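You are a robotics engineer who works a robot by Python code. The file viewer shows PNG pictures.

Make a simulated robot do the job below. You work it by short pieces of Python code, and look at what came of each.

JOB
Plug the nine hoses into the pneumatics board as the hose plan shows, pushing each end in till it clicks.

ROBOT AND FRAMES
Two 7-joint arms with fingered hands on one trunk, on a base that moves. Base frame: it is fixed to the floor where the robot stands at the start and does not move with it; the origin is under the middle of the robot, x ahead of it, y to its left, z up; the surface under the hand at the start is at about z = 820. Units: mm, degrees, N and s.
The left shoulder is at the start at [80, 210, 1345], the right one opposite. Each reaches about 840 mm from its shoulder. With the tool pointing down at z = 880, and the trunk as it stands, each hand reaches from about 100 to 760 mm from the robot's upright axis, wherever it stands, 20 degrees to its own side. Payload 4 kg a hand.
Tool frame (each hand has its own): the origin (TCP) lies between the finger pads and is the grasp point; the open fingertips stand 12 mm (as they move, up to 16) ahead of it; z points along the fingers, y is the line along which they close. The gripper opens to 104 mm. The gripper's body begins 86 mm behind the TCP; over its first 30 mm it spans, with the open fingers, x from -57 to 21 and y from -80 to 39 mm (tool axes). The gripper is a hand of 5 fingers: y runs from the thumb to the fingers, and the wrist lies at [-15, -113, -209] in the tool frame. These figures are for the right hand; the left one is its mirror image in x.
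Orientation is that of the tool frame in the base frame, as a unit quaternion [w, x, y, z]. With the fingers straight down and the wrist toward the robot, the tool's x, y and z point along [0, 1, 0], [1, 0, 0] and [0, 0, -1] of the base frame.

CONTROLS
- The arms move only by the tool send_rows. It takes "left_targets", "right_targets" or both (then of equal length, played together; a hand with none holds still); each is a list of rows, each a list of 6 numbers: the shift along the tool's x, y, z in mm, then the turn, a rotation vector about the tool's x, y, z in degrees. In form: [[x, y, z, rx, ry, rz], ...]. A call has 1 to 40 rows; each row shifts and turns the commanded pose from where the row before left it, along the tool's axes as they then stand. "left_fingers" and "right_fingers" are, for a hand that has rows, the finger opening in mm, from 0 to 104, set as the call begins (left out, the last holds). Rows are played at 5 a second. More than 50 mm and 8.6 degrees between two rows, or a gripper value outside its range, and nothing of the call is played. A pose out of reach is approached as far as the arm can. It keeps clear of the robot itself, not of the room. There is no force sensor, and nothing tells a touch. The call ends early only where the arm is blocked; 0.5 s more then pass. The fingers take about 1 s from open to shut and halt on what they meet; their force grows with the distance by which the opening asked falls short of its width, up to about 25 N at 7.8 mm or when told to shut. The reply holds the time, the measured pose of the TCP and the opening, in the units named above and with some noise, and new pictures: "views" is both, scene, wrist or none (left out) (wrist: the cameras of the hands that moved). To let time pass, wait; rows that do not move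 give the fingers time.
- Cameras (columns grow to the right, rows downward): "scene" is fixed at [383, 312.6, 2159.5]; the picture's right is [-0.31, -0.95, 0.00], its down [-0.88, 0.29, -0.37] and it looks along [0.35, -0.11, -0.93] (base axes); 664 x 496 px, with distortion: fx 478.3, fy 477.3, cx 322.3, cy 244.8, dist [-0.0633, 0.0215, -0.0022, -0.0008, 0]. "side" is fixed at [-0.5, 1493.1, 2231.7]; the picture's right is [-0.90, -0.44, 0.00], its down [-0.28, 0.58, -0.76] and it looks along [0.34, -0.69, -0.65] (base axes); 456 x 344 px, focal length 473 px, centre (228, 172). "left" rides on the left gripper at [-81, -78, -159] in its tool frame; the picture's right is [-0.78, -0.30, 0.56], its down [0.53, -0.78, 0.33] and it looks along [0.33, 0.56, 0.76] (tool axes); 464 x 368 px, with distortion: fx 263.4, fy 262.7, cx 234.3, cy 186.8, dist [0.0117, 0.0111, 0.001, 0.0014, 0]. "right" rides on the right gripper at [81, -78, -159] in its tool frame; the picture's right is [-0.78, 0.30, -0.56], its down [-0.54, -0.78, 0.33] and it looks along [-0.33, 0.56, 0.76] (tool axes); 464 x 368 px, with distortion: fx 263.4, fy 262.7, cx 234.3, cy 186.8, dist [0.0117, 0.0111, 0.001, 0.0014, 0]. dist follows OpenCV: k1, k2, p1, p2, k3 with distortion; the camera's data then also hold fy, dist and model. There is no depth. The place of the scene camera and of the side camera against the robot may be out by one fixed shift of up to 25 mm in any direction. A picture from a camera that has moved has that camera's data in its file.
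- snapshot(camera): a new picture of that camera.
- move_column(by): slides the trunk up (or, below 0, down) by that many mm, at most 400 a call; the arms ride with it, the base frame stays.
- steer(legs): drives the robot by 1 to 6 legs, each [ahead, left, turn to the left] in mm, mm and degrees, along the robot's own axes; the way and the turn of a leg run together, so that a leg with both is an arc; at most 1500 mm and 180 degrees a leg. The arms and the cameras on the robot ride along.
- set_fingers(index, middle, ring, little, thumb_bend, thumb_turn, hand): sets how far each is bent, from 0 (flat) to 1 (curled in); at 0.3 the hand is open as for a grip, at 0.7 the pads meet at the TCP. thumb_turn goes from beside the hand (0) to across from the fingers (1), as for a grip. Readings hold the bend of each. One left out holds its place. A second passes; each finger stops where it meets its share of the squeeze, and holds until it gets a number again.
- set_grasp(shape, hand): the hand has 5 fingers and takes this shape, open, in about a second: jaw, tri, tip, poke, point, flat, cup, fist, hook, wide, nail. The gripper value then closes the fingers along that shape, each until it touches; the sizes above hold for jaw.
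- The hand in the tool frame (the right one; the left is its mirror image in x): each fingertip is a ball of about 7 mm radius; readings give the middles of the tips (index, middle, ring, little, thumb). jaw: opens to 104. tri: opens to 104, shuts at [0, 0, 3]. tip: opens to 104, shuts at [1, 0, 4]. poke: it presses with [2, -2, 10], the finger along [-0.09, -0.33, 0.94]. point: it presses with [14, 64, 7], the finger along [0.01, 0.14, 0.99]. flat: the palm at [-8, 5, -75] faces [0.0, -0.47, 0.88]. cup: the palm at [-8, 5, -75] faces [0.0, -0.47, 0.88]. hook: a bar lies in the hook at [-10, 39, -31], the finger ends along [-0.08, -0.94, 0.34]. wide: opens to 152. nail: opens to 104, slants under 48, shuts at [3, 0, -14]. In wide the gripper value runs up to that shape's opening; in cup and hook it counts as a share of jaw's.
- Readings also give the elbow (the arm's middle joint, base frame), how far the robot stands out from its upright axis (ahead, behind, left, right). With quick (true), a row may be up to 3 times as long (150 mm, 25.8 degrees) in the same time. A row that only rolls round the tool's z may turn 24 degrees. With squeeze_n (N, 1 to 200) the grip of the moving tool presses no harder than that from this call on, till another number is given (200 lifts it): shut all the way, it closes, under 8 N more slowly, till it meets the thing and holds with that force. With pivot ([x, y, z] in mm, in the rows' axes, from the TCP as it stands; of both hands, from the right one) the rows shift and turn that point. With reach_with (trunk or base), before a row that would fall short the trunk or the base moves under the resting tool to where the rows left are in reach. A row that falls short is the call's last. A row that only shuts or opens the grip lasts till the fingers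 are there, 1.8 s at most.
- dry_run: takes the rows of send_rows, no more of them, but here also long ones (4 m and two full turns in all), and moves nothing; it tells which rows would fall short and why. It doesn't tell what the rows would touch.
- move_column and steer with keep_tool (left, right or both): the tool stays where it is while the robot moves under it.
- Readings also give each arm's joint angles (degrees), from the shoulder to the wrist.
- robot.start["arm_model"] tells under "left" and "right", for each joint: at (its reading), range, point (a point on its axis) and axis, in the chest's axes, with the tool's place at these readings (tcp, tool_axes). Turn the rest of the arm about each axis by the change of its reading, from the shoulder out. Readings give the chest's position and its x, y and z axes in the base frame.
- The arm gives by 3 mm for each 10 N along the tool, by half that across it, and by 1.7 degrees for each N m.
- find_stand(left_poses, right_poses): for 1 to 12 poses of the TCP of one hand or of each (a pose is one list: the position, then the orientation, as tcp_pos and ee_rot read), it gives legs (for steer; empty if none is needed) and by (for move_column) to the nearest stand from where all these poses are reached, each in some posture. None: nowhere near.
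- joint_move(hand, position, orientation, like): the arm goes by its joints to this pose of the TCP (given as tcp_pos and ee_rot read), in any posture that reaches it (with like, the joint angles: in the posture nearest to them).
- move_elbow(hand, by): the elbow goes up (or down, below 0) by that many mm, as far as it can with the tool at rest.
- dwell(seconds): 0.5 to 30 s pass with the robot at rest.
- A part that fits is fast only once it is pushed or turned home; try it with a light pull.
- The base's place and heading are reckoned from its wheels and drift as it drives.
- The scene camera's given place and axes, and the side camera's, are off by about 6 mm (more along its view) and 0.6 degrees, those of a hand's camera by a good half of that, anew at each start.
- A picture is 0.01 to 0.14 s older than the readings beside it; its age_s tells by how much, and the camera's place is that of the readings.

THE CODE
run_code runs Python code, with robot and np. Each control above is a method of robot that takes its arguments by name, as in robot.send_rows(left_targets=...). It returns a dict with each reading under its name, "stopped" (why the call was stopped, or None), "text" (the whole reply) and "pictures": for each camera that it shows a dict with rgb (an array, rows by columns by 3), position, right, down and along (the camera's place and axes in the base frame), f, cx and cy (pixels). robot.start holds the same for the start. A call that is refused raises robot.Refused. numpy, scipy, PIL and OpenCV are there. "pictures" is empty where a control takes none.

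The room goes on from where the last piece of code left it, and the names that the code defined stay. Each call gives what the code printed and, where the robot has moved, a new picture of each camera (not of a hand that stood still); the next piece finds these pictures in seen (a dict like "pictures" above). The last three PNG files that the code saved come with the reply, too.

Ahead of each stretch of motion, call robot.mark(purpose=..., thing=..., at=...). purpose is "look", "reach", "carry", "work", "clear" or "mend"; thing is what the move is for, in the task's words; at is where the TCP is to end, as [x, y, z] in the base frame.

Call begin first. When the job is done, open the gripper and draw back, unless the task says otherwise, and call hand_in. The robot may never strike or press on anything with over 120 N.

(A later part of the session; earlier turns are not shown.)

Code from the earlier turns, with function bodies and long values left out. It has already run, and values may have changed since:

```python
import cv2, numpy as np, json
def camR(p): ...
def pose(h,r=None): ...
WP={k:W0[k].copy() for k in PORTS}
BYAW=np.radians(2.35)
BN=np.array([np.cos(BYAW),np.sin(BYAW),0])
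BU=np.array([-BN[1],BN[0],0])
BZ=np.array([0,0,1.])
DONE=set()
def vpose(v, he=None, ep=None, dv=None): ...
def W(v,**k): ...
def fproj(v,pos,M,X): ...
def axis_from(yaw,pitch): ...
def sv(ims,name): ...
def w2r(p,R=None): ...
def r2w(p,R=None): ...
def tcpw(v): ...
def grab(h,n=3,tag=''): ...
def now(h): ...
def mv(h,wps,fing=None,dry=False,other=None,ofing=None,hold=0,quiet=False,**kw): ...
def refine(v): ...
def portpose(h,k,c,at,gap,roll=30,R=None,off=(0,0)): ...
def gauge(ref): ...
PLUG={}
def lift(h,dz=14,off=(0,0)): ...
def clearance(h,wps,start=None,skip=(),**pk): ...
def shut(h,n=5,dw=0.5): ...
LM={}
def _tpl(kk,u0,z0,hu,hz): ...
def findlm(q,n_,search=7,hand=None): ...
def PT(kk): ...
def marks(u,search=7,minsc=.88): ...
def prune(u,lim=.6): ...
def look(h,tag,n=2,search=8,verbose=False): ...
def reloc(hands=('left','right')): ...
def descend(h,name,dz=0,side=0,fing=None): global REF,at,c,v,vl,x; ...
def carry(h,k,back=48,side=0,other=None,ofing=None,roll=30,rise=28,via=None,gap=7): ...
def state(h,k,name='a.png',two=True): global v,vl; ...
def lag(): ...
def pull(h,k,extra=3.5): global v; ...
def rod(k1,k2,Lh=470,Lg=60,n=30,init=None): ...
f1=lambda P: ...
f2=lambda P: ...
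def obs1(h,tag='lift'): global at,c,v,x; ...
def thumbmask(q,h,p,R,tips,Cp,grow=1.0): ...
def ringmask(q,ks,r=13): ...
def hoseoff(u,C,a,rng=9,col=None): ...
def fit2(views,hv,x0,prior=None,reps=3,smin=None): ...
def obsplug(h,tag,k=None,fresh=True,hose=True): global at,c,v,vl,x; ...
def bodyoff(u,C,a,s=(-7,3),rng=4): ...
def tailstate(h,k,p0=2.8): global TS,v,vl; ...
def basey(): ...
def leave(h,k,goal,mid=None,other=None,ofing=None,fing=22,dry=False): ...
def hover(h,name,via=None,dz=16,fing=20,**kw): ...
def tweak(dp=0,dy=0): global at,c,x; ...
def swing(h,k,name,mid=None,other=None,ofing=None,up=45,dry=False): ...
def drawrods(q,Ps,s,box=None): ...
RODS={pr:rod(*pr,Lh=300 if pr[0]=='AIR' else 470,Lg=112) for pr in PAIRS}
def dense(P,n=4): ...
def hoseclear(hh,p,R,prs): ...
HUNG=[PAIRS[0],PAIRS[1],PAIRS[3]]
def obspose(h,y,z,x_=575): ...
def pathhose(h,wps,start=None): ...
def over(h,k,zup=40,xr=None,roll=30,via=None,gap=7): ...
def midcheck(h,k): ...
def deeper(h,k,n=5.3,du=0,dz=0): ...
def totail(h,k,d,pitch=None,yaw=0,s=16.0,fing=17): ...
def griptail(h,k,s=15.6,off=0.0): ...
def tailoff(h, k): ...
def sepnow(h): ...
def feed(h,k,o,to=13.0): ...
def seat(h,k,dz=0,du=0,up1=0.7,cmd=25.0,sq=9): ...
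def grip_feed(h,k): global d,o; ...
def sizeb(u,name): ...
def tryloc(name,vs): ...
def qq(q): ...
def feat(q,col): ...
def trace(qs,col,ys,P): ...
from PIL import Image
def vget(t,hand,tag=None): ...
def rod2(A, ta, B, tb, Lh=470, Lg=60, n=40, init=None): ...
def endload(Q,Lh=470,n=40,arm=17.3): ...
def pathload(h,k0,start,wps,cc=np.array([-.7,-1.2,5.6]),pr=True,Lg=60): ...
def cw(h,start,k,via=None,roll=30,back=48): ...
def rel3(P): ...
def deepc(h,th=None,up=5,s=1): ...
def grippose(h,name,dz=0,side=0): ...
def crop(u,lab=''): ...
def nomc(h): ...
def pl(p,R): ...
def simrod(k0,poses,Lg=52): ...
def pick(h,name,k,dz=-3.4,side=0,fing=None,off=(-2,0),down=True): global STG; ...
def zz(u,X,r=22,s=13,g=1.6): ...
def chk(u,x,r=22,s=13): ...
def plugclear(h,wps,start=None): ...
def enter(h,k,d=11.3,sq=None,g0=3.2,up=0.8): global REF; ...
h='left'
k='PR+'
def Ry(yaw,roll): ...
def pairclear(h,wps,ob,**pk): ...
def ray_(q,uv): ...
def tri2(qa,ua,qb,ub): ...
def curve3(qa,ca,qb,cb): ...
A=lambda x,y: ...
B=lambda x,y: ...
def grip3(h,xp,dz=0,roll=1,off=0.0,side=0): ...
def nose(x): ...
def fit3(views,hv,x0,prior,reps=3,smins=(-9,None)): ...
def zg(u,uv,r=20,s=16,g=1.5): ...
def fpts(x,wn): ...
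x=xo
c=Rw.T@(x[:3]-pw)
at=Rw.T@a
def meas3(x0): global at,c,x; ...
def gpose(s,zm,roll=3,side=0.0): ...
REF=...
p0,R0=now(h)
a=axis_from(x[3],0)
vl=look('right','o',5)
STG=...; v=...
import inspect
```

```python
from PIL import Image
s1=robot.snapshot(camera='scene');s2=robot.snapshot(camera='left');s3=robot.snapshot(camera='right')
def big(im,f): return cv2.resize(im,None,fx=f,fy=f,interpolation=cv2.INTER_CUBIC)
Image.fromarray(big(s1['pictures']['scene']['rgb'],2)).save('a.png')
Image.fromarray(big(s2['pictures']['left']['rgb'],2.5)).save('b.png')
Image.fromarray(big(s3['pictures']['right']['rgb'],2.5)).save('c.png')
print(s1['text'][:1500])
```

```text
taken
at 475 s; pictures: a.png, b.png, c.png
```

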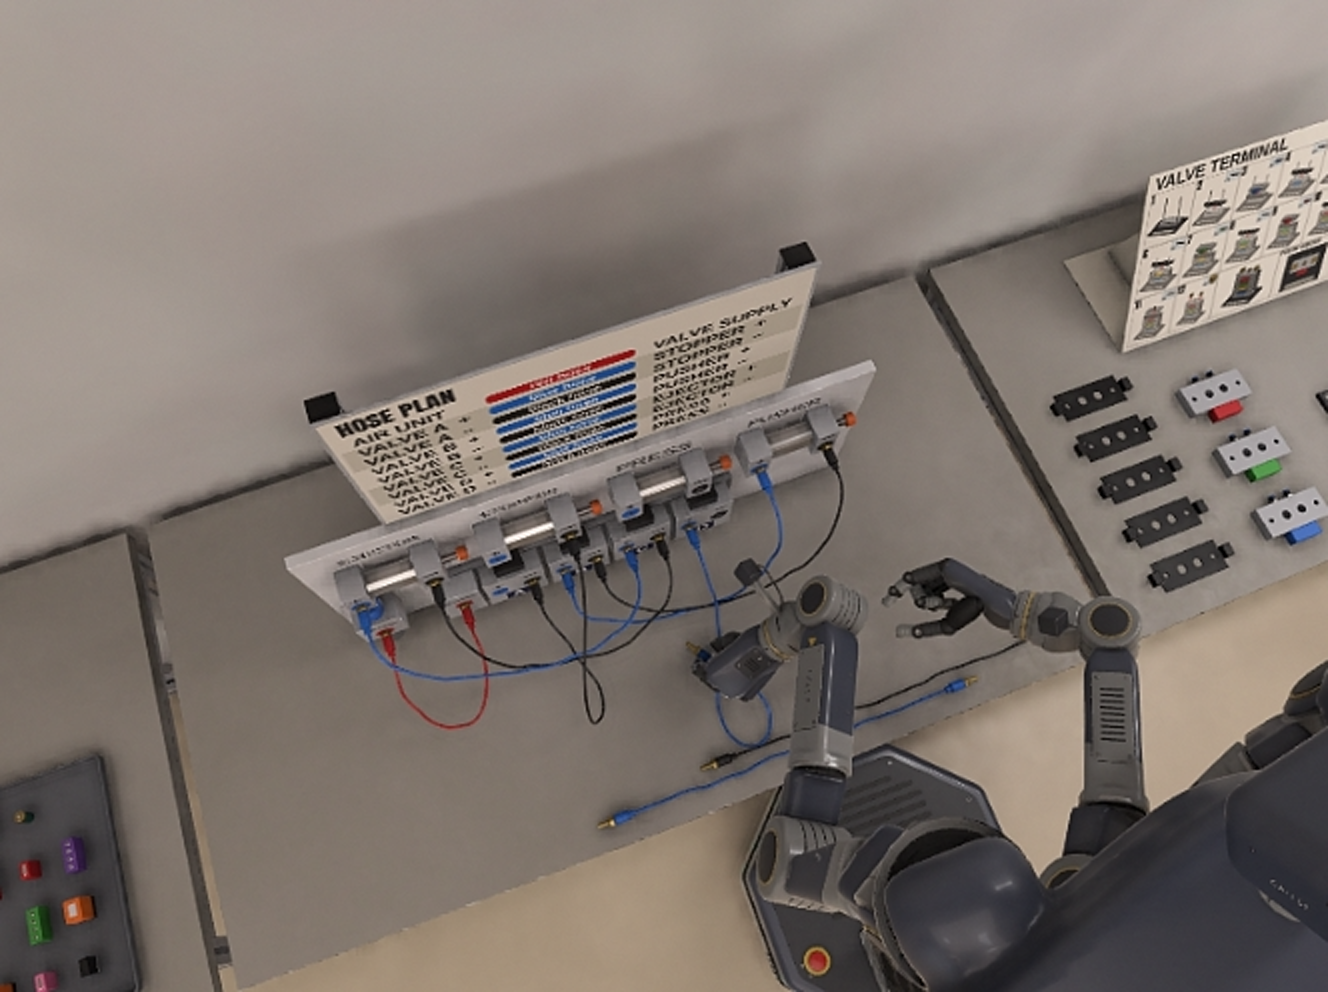

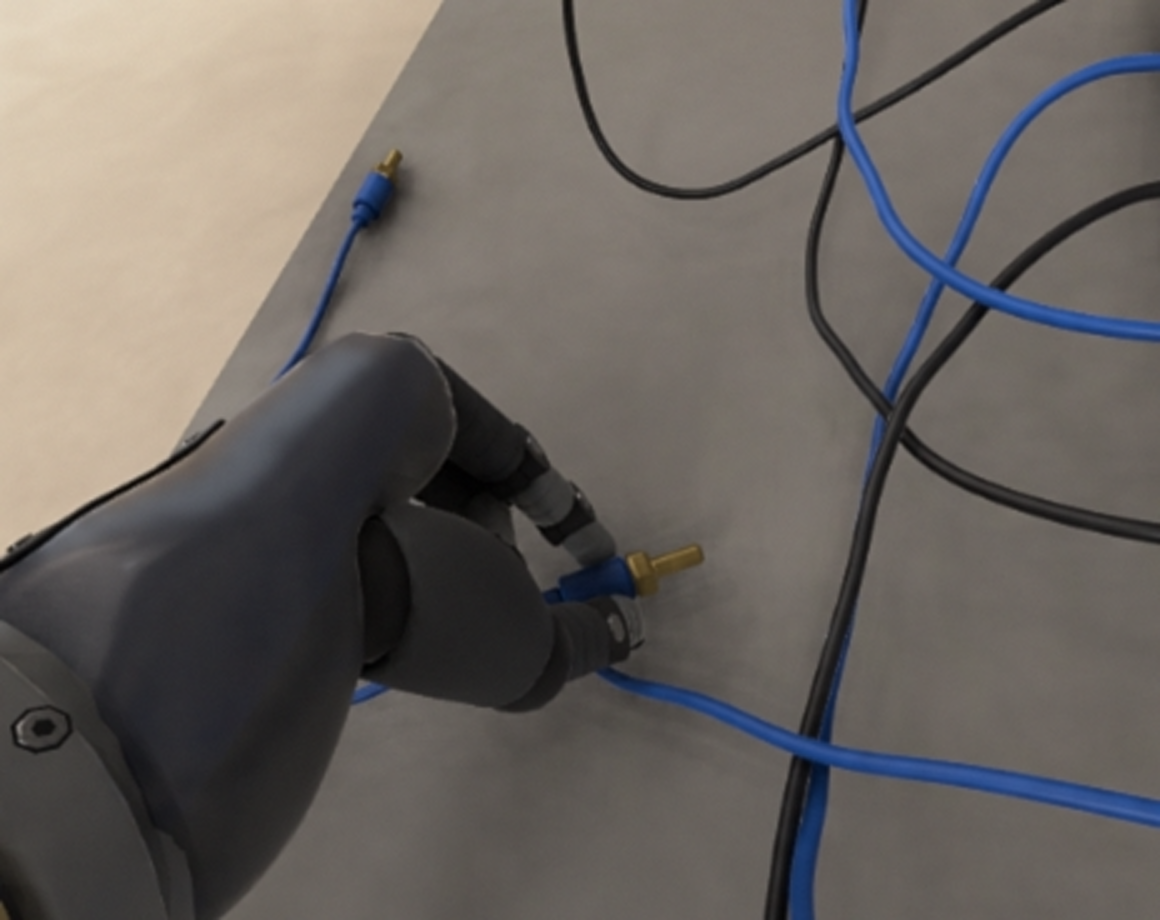

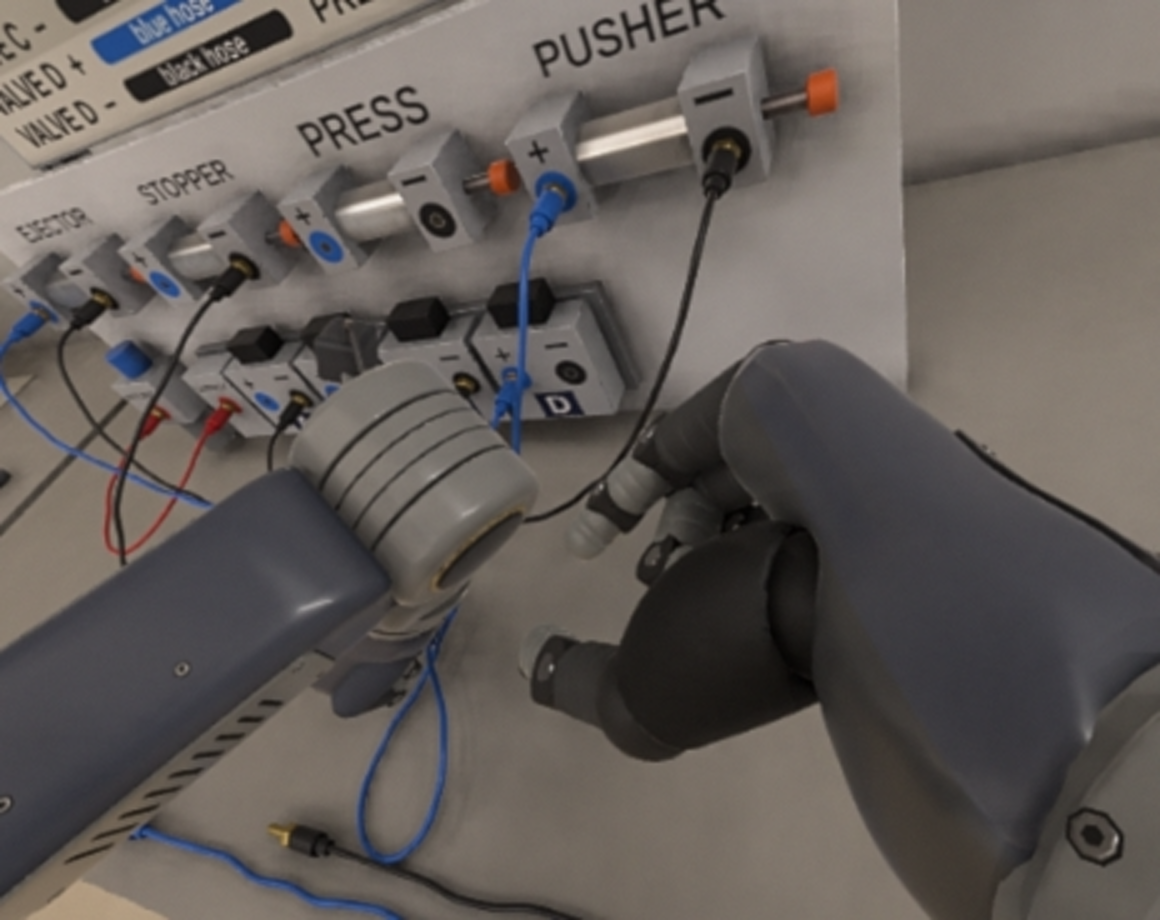

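```python
h='left';name='R7';k='PR+';COL='blue'
a0,c0=at.copy(),c.copy()
p0,R0=now(h)
pe,Re=portpose(h,k,c,at,5.5,roll=38)
print(pe,np.degrees(BYAW),WP[k])
wps1=[(np.array([631,178,882.]),Ry(30,10)),(np.array([634,200,935.]),Ry(18,24))]
wps2=[(np.array([662,211,990.]),Ry(6,33)),(pe-BN*32+[0,0,-6],Re),(pe,Re)]
wps=wps1+wps2
pathhose(h,wps);plugclear(h,wps);clearance(h,wps);mv(h,wps,dry=True)
_=simrod('D+',[(p0,R0)]+wps)
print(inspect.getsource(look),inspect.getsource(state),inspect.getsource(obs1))
```

```text
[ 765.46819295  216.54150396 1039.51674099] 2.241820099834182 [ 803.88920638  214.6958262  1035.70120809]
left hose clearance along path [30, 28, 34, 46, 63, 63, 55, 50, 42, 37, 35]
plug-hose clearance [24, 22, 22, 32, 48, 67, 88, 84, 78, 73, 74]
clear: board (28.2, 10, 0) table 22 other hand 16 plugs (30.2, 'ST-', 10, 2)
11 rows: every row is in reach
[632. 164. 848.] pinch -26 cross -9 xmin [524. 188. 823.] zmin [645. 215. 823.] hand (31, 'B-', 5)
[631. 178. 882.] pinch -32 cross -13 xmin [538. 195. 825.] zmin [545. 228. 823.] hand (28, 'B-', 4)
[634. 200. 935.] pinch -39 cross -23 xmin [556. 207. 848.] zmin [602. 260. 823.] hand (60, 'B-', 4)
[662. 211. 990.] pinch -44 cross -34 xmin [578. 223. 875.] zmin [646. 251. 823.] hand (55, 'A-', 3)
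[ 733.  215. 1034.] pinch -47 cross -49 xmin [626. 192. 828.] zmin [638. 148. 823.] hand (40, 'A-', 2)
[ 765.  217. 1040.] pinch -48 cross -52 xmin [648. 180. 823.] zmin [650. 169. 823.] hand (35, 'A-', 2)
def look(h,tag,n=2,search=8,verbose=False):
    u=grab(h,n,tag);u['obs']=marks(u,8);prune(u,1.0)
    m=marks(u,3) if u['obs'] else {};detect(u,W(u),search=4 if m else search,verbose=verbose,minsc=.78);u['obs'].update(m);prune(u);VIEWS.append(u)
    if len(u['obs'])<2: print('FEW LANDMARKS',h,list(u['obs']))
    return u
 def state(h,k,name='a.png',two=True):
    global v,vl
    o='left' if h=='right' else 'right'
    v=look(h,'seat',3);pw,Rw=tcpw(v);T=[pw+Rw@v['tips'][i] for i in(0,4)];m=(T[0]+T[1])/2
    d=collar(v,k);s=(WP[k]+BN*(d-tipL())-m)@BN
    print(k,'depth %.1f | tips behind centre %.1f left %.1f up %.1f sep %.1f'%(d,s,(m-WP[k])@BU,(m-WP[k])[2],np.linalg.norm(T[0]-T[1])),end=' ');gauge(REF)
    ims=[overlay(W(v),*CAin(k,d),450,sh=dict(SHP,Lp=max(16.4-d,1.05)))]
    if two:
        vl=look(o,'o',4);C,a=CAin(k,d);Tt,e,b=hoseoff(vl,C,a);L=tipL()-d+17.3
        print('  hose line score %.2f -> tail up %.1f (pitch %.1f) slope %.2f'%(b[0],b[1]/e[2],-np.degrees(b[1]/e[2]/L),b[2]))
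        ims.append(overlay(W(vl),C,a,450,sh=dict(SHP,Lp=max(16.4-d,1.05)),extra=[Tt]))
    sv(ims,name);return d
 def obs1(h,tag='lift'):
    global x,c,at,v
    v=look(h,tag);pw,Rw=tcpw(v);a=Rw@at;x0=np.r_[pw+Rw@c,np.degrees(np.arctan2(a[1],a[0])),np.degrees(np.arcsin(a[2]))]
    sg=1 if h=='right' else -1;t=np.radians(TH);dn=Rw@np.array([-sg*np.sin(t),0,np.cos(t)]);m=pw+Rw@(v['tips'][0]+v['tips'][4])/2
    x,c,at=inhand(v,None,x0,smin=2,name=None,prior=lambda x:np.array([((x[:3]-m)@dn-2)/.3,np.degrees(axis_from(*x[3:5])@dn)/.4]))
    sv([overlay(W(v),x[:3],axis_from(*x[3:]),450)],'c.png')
at 475 s; pictures: scene, side
```

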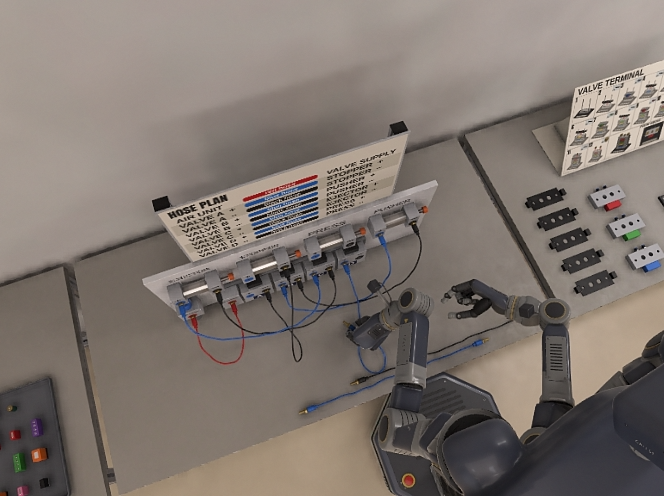

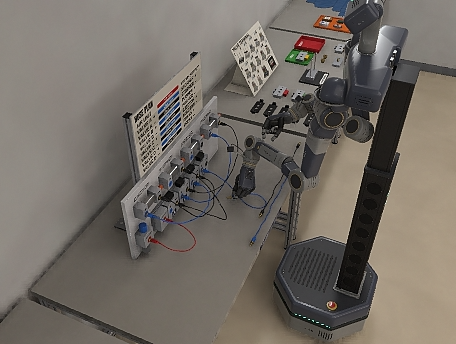

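```python
pe,Re=portpose(h,k,c,at,5.5,roll=42)
wps1=[(np.array([631,178,882.]),Ry(30,13)),(np.array([636,200,940.]),Ry(17,30))]
wps2=[(np.array([668,211,995.]),Ry(6,39)),(pe-BN*32+[0,0,-6],Re),(pe,Re)]
wps=wps1+wps2
pathhose(h,wps);plugclear(h,wps);clearance(h,wps)
robot.mark(purpose='carry',thing='blue hose end to PRESS +',at=[float(t) for t in w2r(pe)])
mv(h,wps1,vmm=24,vdeg=7,squeeze_n=8)
u=look(h,'stg');STG.append(u);print('sep',sepnow(h))
sv([crop(w) for w in STG],'a.png')
```

```text
left hose clearance along path [31, 29, 31, 42, 57, 62, 52, 45, 38, 33, 30]
plug-hose clearance [25, 22, 20, 27, 41, 61, 85, 85, 78, 73, 74]
clear: board (28.2, 10, 0) table 21 other hand 16 plugs (28.0, 'ST-', 10, 2)
7 rows err [ 1.1 -2.1 -1.6] [-0.17  0.11 -0.19]
left t 477.6 pos [635.3 180.9 938.4] w 0.7 tips [-1.3, 11.5, 5.8] [-1.3, -12.4, 3.6] q [ 56.  -8. -44. 111. -16. -82. 108.] el [ 248.   73. 1051.]
sep 24.001041644062035
at 478 s; pictures: scene, left, side, a.png
```

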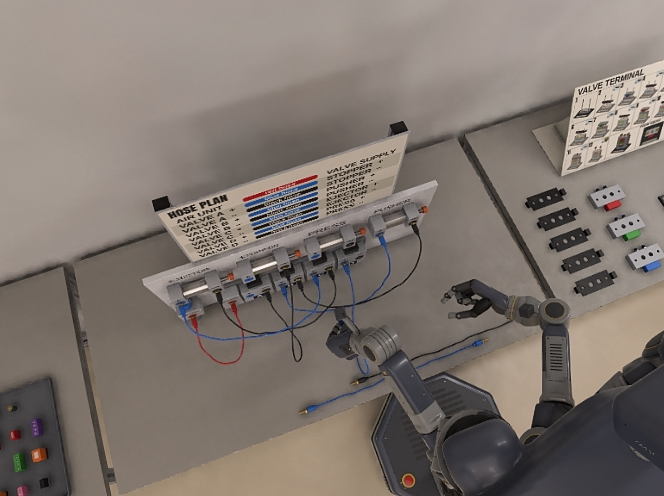

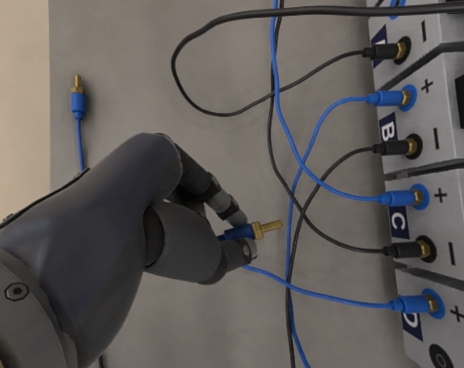

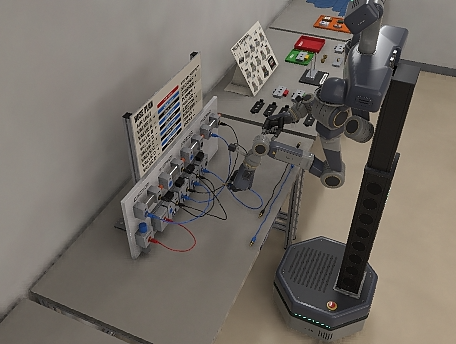

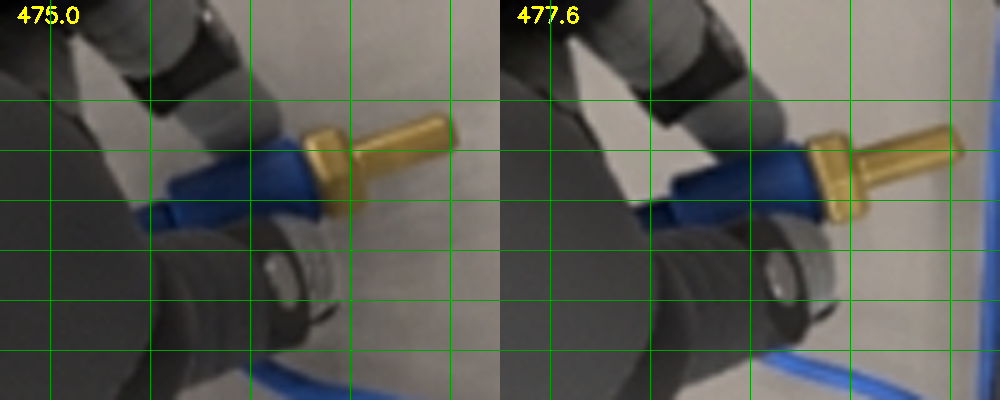

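```python
cs,ats=c.copy(),at.copy()
obsplug(h,'mid')
print(c,at,cs,ats)
```

```text
body only: yaw 12.3 pitch -0.5 | hose line: score 0.49 offset 0.7 slope 0.08
in hand [ 2.9 -0.4  4.3] theta 31.6 yaw -1.7 below tips 1.9 ahead -3.8 side 0.0 sep 23.9 sd [0.1 0.1 0.1 0.3 0.5]
[ 2.92323583 -0.40442562  4.29463239] [-0.85132455 -0.02890042  0.52384279] [ 2.90249629 -0.29728594  4.17383416] [-0.86402606  0.0207865   0.50301777]
at 478 s; pictures: c.png
```

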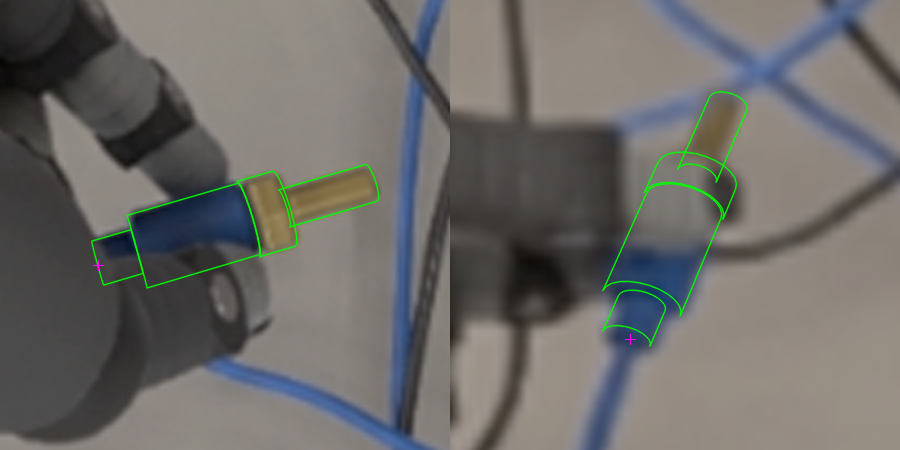

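```python
pe,Re=portpose(h,k,c,at,5.5,roll=42)
wps2=[(np.array([668,211,995.]),Ry(7,39)),(pe-BN*32+[0,0,-5],Re),(pe,Re)]
pathhose(h,wps2);plugclear(h,wps2);clearance(h,wps2)
mv(h,wps2,vmm=26,vdeg=7,squeeze_n=8)
obsplug(h,'pre',k);STG.append(v);print('sep',sepnow(h))
sv([crop(w) for w in STG],'a.png')
```

```text
left hose clearance along path [64, 57, 49, 46, 40, 35, 32]
plug-hose clearance [56, 75, 90, 83, 77, 73, 74]
clear: board (27.6, 6, 4) table 109 other hand 184 plugs (29.6, 'ST-', 6, 2)
9 rows err [-1.3  2.5 -1.2] [-0.17  0.08  0.03]
left t 479.9 pos [ 762.9  197.9 1038.1] w 0.7 tips [-0.8, 12.3, 5.3] [-1.3, -12.4, 3.6] q [ 46.  34. -38.  93.  23. -95. 111.] el [ 386.  226. 1086.]
body only: yaw 0.5 pitch 1.0 | hose line: score 0.50 offset -0.5 slope 0.14
in hand [ 3.1 -0.5  4.2] theta 30.5 yaw -2.1 below tips 1.9 ahead -3.7 side -0.4 sep 24.7 sd [0.  0.1 0.1 0.3 0.5]
PR+ tip: depth -5.0 left 0.6 up -0.7 | yaw 0.4 pitch 1.0
sep 24.763481176926643
at 480 s; pictures: scene, left, side, c.png, a.png
```

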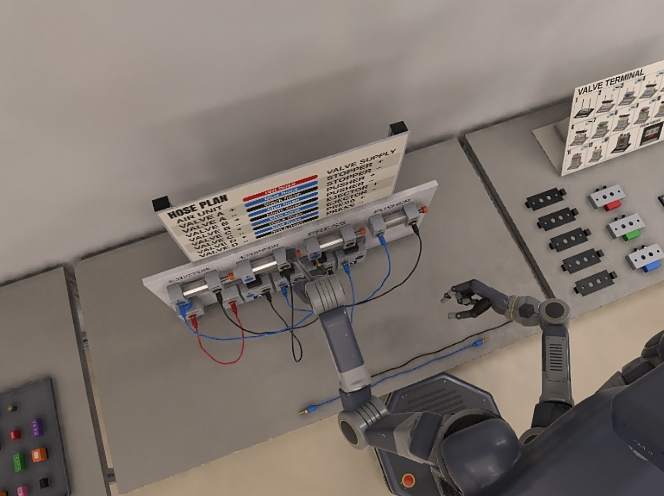

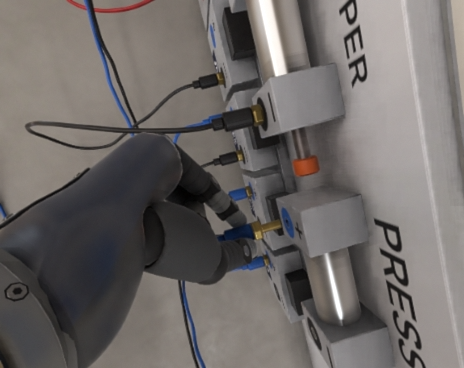

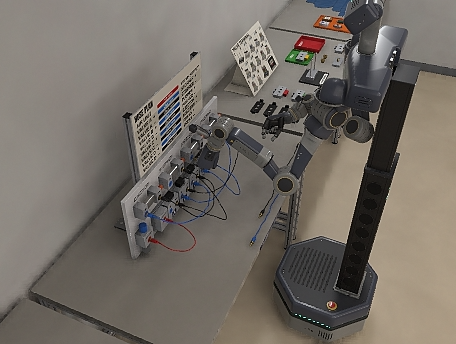

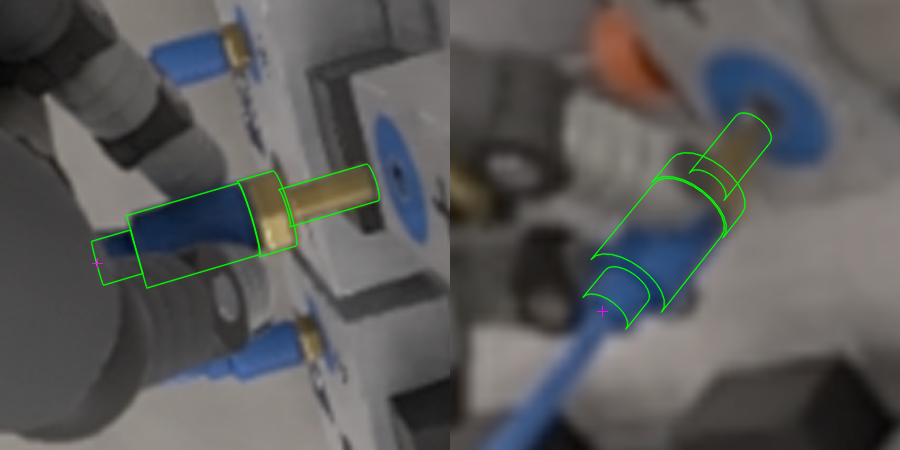

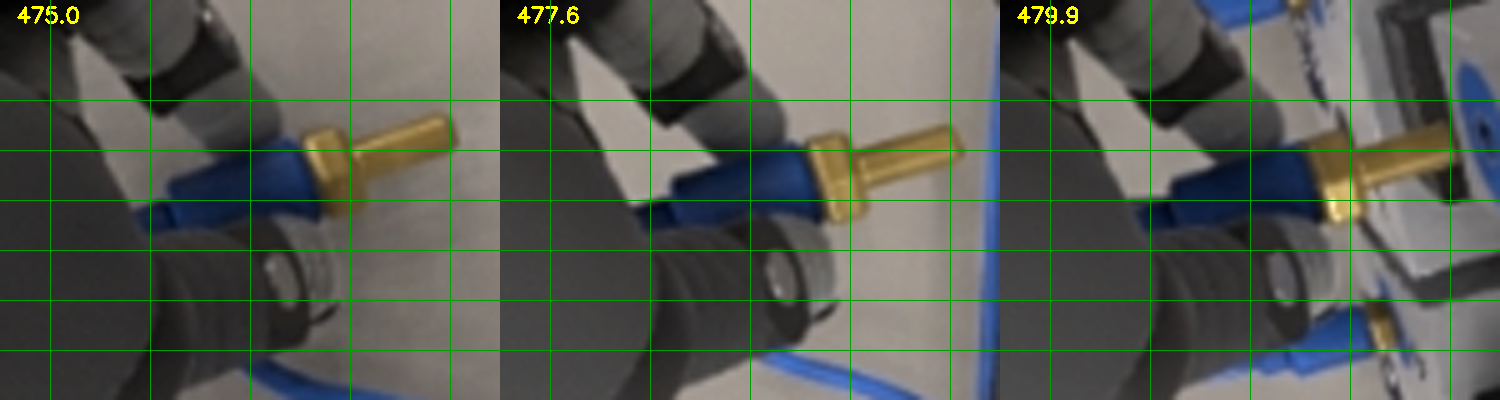

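```python
d=enter(h,k,9)
```

```text
5 rows err [-3.4  4.  -0.2] [0.26 0.2  0.32]
FEW LANDMARKS left ['mST-']
PR+ depth 6.1 | tips behind centre -3.3 left 3.9 up -0.0 sep 23.7 tilt x1e4: 8  side -1 [207.1, -97.5, 1343.8]
  hose line score 0.49 -> tail up 2.0 (pitch -2.6) slope 0.06
at 482 s; pictures: scene, left, side, b.png
```

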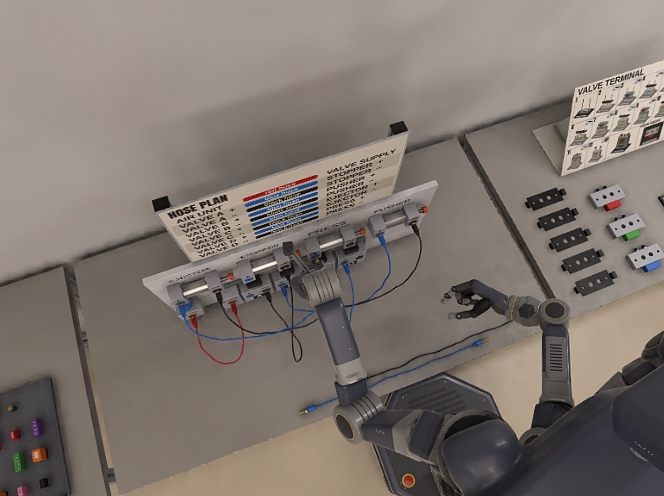

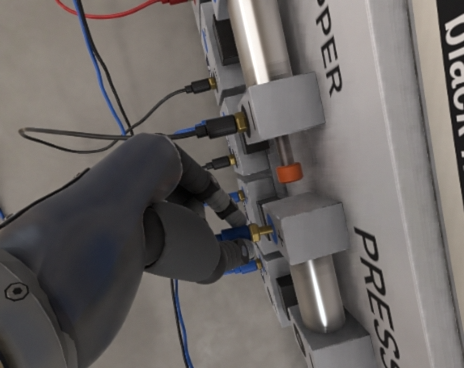

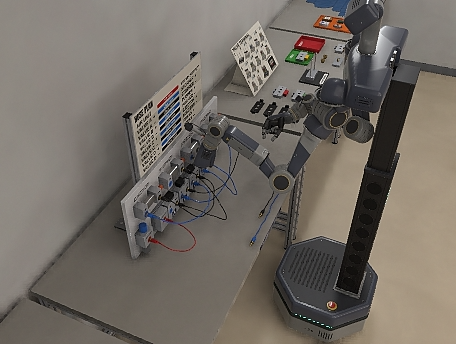

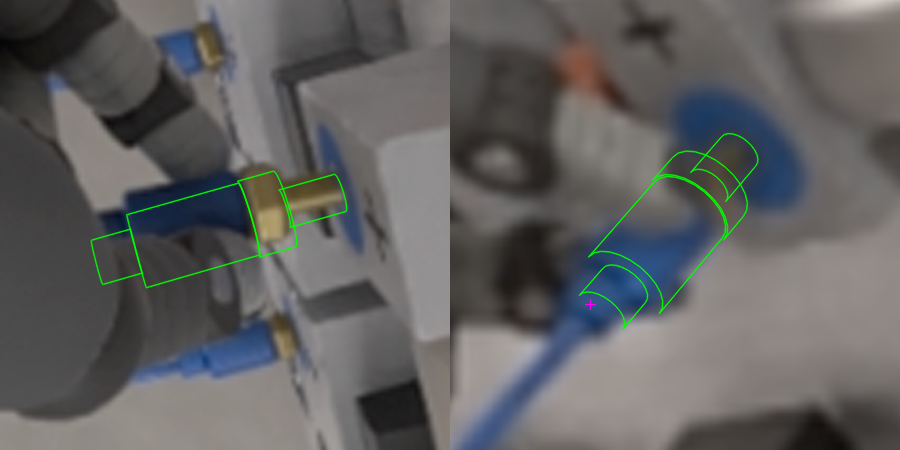

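```python
print(v['tips'][[0,4]],STG[-1]['tips'][[0,4]])
sv([crop(w) for w in STG[-1:]+[v]],'a.png')
```

```text
[[ -1.1  11.6   5.2]
 [  3.1 -11.6   3.1]] [[ -0.8  12.3   5.3]
 [ -1.3 -12.4   3.6]]
at 482 s; pictures: a.png
```

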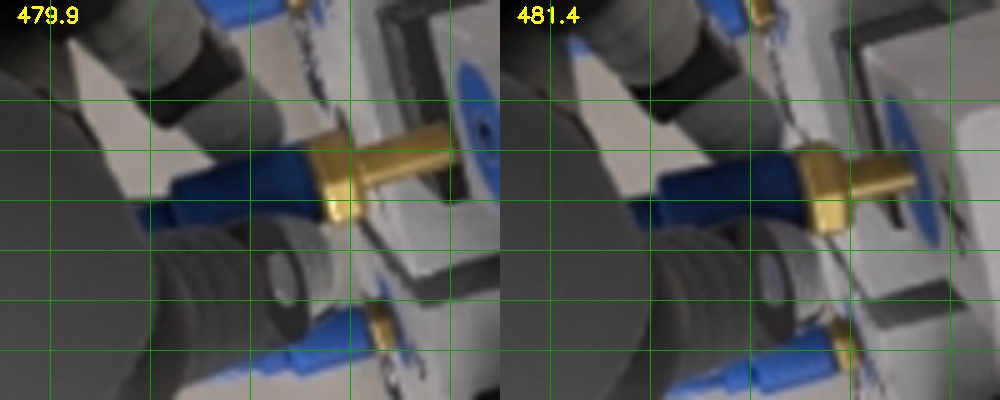

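```python
d=tailstate(h,k,p0=0)
print(v['obs'].keys(),now(h)[0],r2w(*pose(h))[0],tcpw(STG[-1])[0])
o=tailoff(h,k)
```

```text
FEW LANDMARKS left ['mST-']
PR+ depth 6.2 yaw -5.1 pitch 0.1 (scores 0.30 0.49) | tips behind -3.1 left 1.6 up 0.0 -> off pinch plane 1.1 sep 23.7 | vs axis left 3.7 up -0.0 tilt x1e4: 8  side -1 [207.1, -97.5, 1343.8]
dict_keys(['mST-']) [ 778.72350378  220.11365493 1038.75506129] [ 776.6330811   221.58021127 1039.8       ] [ 766.01252382  217.43630153 1037.90374608]
  tail off axis: left 4.1 up -0.1 (scores 0.28 0.49)
at 482 s; pictures: a.png
```

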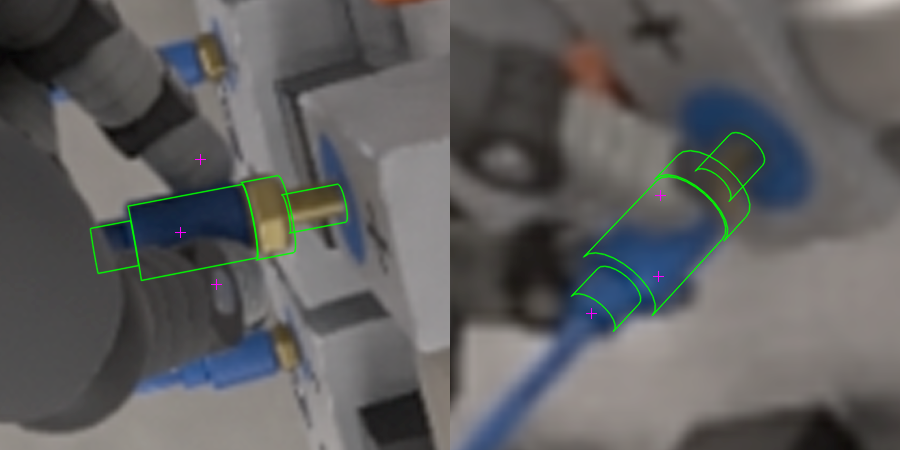

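```python
d=deeper(h,k,2.6,-2.2,0.8)
o=tailoff(h,k);print(v['tips'][[0,4]])
```

```text
2 rows err [-2.1  2.6 -0.1] [-0.02  0.28 -0.  ]
FEW LANDMARKS left []
PR+ depth 6.9 | tips behind centre -4.0 left 4.5 up 0.0 sep 23.7 tilt x1e4: 4  side -3 [207.6, -97.2, 1343.7]
  hose line score 0.50 -> tail up 2.6 (pitch -3.4) slope 0.04
  tail off axis: left 5.2 up -0.3 (scores 0.29 0.49)
[[ -2.   12.3   5.1]
 [  1.  -11.2   4.3]]
at 482 s; pictures: scene, side, a.png
```

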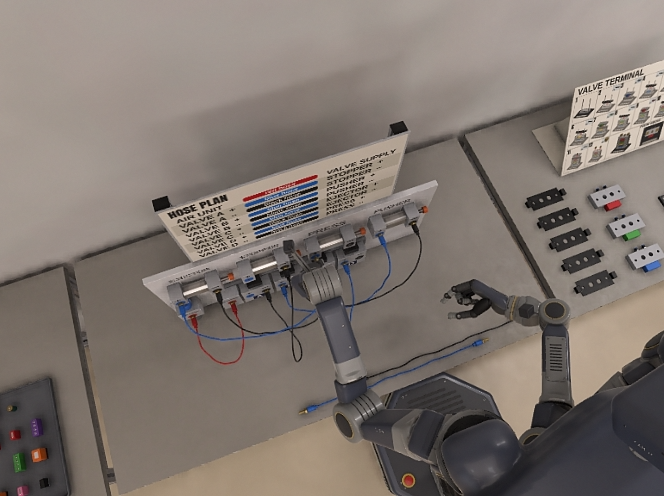

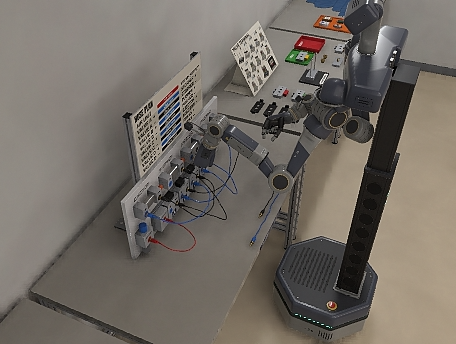

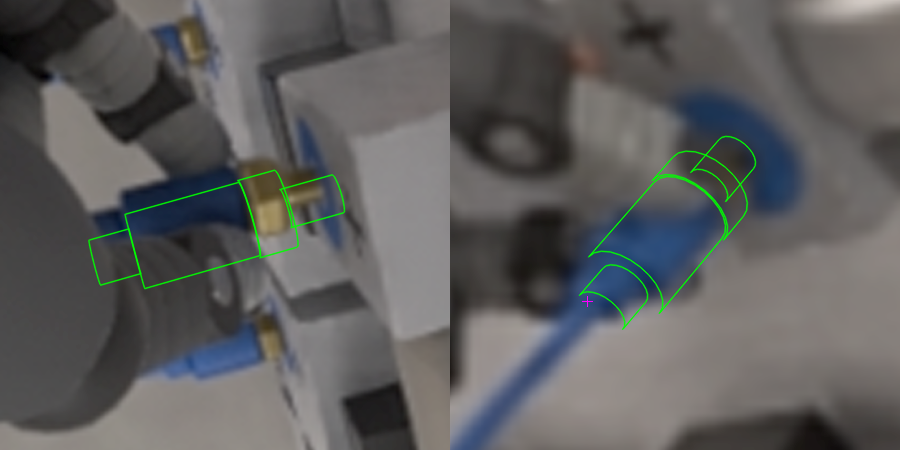

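```python
Image.fromarray(big(v['rgb'],2.6)).save('a.png')
Image.fromarray(big(vl['rgb'],2.6)).save('b.png')
```

```text
at 482 s; pictures: a.png, b.png
```

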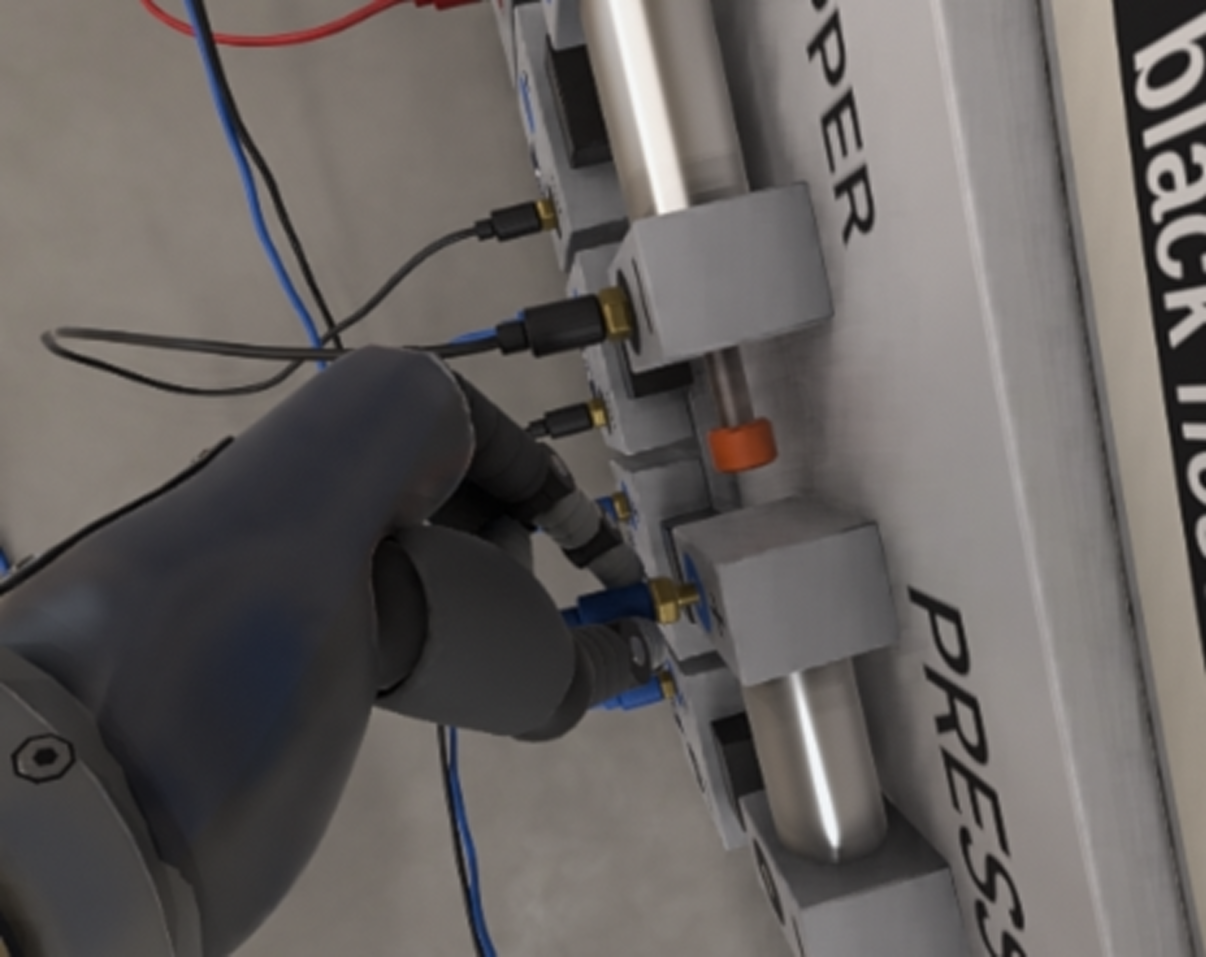

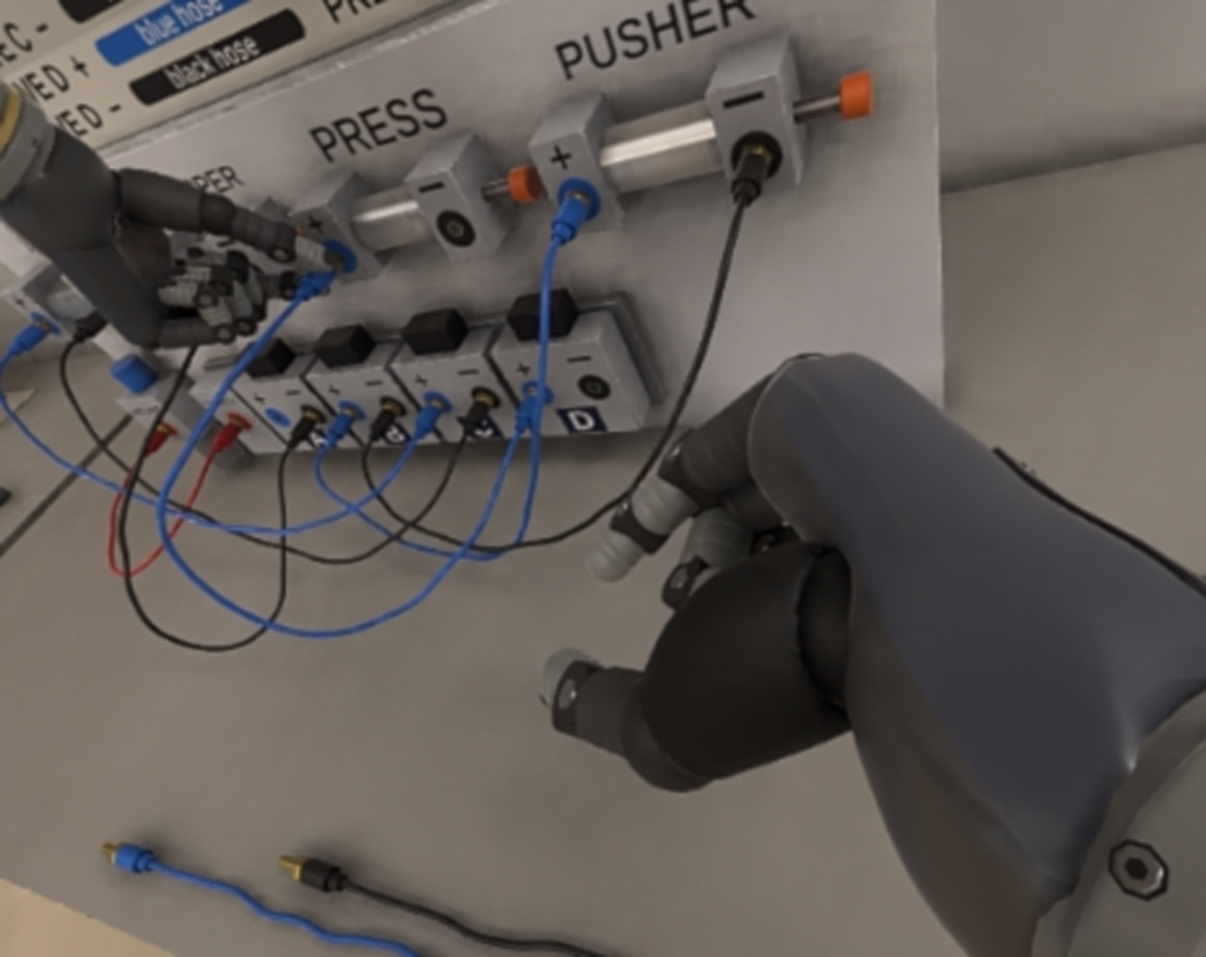

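```python
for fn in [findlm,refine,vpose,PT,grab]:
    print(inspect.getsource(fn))
print({n:{kk:(vv if np.size(vv)<7 else np.shape(vv)) for kk,vv in L.items()} if isinstance(L,dict) else type(L) for n,L in LM.items()})
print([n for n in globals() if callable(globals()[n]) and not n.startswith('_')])
```

```text
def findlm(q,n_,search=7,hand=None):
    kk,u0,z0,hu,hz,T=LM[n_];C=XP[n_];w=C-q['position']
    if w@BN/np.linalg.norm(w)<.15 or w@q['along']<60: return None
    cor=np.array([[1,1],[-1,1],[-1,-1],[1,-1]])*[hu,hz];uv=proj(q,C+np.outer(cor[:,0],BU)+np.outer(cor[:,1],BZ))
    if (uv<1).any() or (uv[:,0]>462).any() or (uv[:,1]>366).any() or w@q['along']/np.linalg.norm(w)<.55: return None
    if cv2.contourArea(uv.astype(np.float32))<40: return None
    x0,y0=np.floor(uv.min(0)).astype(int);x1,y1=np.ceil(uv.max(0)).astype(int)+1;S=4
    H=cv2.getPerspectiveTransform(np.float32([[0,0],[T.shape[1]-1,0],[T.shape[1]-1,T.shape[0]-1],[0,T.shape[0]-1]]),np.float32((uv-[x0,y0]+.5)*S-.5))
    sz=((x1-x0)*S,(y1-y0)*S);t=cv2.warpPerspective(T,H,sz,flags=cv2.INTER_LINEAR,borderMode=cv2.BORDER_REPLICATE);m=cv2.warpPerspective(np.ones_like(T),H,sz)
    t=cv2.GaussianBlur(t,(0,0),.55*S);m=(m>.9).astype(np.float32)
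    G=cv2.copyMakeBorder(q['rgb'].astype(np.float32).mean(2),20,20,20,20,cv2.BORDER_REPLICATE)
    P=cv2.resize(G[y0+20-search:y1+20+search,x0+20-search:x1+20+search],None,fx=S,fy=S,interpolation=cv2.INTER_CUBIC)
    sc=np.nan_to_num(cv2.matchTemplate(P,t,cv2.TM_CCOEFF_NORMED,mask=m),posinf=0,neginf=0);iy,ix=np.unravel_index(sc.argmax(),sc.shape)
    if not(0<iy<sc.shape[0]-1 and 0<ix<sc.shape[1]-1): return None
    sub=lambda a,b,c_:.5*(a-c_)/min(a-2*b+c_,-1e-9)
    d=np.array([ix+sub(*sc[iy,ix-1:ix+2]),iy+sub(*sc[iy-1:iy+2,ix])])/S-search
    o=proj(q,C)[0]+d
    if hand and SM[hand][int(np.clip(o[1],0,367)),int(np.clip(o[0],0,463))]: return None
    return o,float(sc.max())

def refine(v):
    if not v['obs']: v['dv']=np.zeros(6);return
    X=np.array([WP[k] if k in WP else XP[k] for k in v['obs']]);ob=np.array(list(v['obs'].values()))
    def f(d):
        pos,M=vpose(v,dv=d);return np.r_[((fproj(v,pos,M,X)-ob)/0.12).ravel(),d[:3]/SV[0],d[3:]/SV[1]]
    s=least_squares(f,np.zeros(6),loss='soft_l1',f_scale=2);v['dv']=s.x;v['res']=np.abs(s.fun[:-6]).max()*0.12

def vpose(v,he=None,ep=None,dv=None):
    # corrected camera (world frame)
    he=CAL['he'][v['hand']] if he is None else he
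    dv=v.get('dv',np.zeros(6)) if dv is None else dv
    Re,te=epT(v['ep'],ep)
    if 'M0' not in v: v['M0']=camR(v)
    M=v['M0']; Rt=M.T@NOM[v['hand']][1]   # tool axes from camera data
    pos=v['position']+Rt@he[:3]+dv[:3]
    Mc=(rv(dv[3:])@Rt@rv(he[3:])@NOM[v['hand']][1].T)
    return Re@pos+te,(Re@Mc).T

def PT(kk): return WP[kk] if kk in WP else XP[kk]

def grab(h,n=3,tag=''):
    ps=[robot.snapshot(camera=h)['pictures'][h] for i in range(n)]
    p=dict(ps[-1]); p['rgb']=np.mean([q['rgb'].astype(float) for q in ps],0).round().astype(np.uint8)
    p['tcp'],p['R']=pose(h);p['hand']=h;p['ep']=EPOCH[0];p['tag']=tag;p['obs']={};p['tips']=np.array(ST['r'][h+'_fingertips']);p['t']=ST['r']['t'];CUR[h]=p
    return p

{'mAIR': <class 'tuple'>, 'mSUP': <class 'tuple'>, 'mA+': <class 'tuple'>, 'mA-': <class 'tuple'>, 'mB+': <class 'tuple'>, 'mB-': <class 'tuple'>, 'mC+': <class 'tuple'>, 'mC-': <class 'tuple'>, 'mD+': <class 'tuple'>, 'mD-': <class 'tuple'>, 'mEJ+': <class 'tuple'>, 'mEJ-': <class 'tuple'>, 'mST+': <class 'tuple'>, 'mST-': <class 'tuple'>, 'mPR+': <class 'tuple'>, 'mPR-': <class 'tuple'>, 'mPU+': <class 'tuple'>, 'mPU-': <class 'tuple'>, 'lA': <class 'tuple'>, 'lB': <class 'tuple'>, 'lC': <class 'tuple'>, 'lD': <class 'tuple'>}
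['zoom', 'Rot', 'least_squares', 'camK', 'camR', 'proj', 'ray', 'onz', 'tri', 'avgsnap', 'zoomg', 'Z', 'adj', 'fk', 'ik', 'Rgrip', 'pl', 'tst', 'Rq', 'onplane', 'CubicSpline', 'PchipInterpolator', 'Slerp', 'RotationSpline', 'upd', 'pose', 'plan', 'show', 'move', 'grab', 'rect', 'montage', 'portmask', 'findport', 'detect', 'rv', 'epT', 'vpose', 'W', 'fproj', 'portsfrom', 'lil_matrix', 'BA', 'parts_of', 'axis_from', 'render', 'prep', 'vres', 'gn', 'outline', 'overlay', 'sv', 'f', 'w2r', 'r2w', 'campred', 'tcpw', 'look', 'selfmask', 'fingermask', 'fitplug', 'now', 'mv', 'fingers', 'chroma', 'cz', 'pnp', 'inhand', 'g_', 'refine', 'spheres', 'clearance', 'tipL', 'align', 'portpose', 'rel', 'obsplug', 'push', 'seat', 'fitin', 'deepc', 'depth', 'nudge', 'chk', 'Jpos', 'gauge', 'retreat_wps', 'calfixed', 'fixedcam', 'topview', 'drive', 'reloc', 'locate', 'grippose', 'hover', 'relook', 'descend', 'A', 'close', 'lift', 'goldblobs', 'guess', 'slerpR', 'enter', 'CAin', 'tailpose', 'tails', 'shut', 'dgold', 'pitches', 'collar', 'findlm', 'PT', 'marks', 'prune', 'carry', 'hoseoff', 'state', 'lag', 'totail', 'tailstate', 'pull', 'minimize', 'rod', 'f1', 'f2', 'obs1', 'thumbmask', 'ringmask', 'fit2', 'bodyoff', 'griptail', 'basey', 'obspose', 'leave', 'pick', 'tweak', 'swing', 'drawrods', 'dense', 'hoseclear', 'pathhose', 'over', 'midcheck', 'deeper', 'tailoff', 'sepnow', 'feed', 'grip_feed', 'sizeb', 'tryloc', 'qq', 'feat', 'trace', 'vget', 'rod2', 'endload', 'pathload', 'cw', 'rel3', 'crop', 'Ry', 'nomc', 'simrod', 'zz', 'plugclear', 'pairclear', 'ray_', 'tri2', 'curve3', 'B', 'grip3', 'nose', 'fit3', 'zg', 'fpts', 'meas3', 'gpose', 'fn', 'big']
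at 482 s; pictures: none, as the robot has not moved
```

```python
print([ (n,L[:5],L[5].shape) for n,L in LM.items() if n in('mST-','lD')], list(STG[-1]['obs']), list(vl['obs']))
def rectp(q,C,hu,hz,res=.4):
    us=np.arange(hu,-hu-1e-6,-res);zs=np.arange(hz,-hz-1e-6,-res);U,Z_=np.meshgrid(us,zs)
    X=C+U[...,None]*BU+Z_[...,None]*BZ;uv=fproj(q,q['position'],camR(q),X).astype(np.float32)
    return cv2.remap(q['rgb'].astype(np.float32).mean(2),uv[...,0],uv[...,1],cv2.INTER_CUBIC)
qa,qb=W(STG[-1]),W(vl)
best=[]
for dep in np.arange(40,66,1.):
    C=WP['PR+']+BN*dep-BU*40+BZ*62
    A_,B_=rectp(qa,C,45,16),rectp(qb,C,45,16)
    hp=lambda I:cv2.GaussianBlur(I,(0,0),2)-cv2.GaussianBlur(I,(0,0),12)
    best.append((np.corrcoef(hp(A_).ravel(),hp(B_).ravel())[0,1],dep))
print(sorted(best)[-4:])
dep=max(best)[1];C=WP['PR+']+BN*dep+BU*30+BZ*50
Image.fromarray(np.clip(np.vstack([rectp(q_,C,180,45,.3) for q_ in(qa,qb,W(v))])*1.3,0,255).astype(np.uint8)).save('a.png')
```

```text
[('mST-', ('ST-', 0, 25.5, 12.5, 6.5), (27, 51)), ('lD', ('D-', 23, -27, 16.5, 12.5), (51, 67))] ['PR+', 'PR-', 'mA+', 'mST-', 'mPR+'] ['A+', 'D-', 'PR-', 'mB+', 'mB-', 'mC+', 'mC-', 'mD+', 'mD-', 'mPR+', 'mPR-', 'mPU+', 'mPU-', 'lD']
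[(np.float64(0.186961414375978), np.float64(48.0)), (np.float64(0.4551943937297849), np.float64(43.0)), (np.float64(0.522680845400887), np.float64(41.0)), (np.float64(0.8964070045153146), np.float64(42.0))]
at 482 s; pictures: a.png
```

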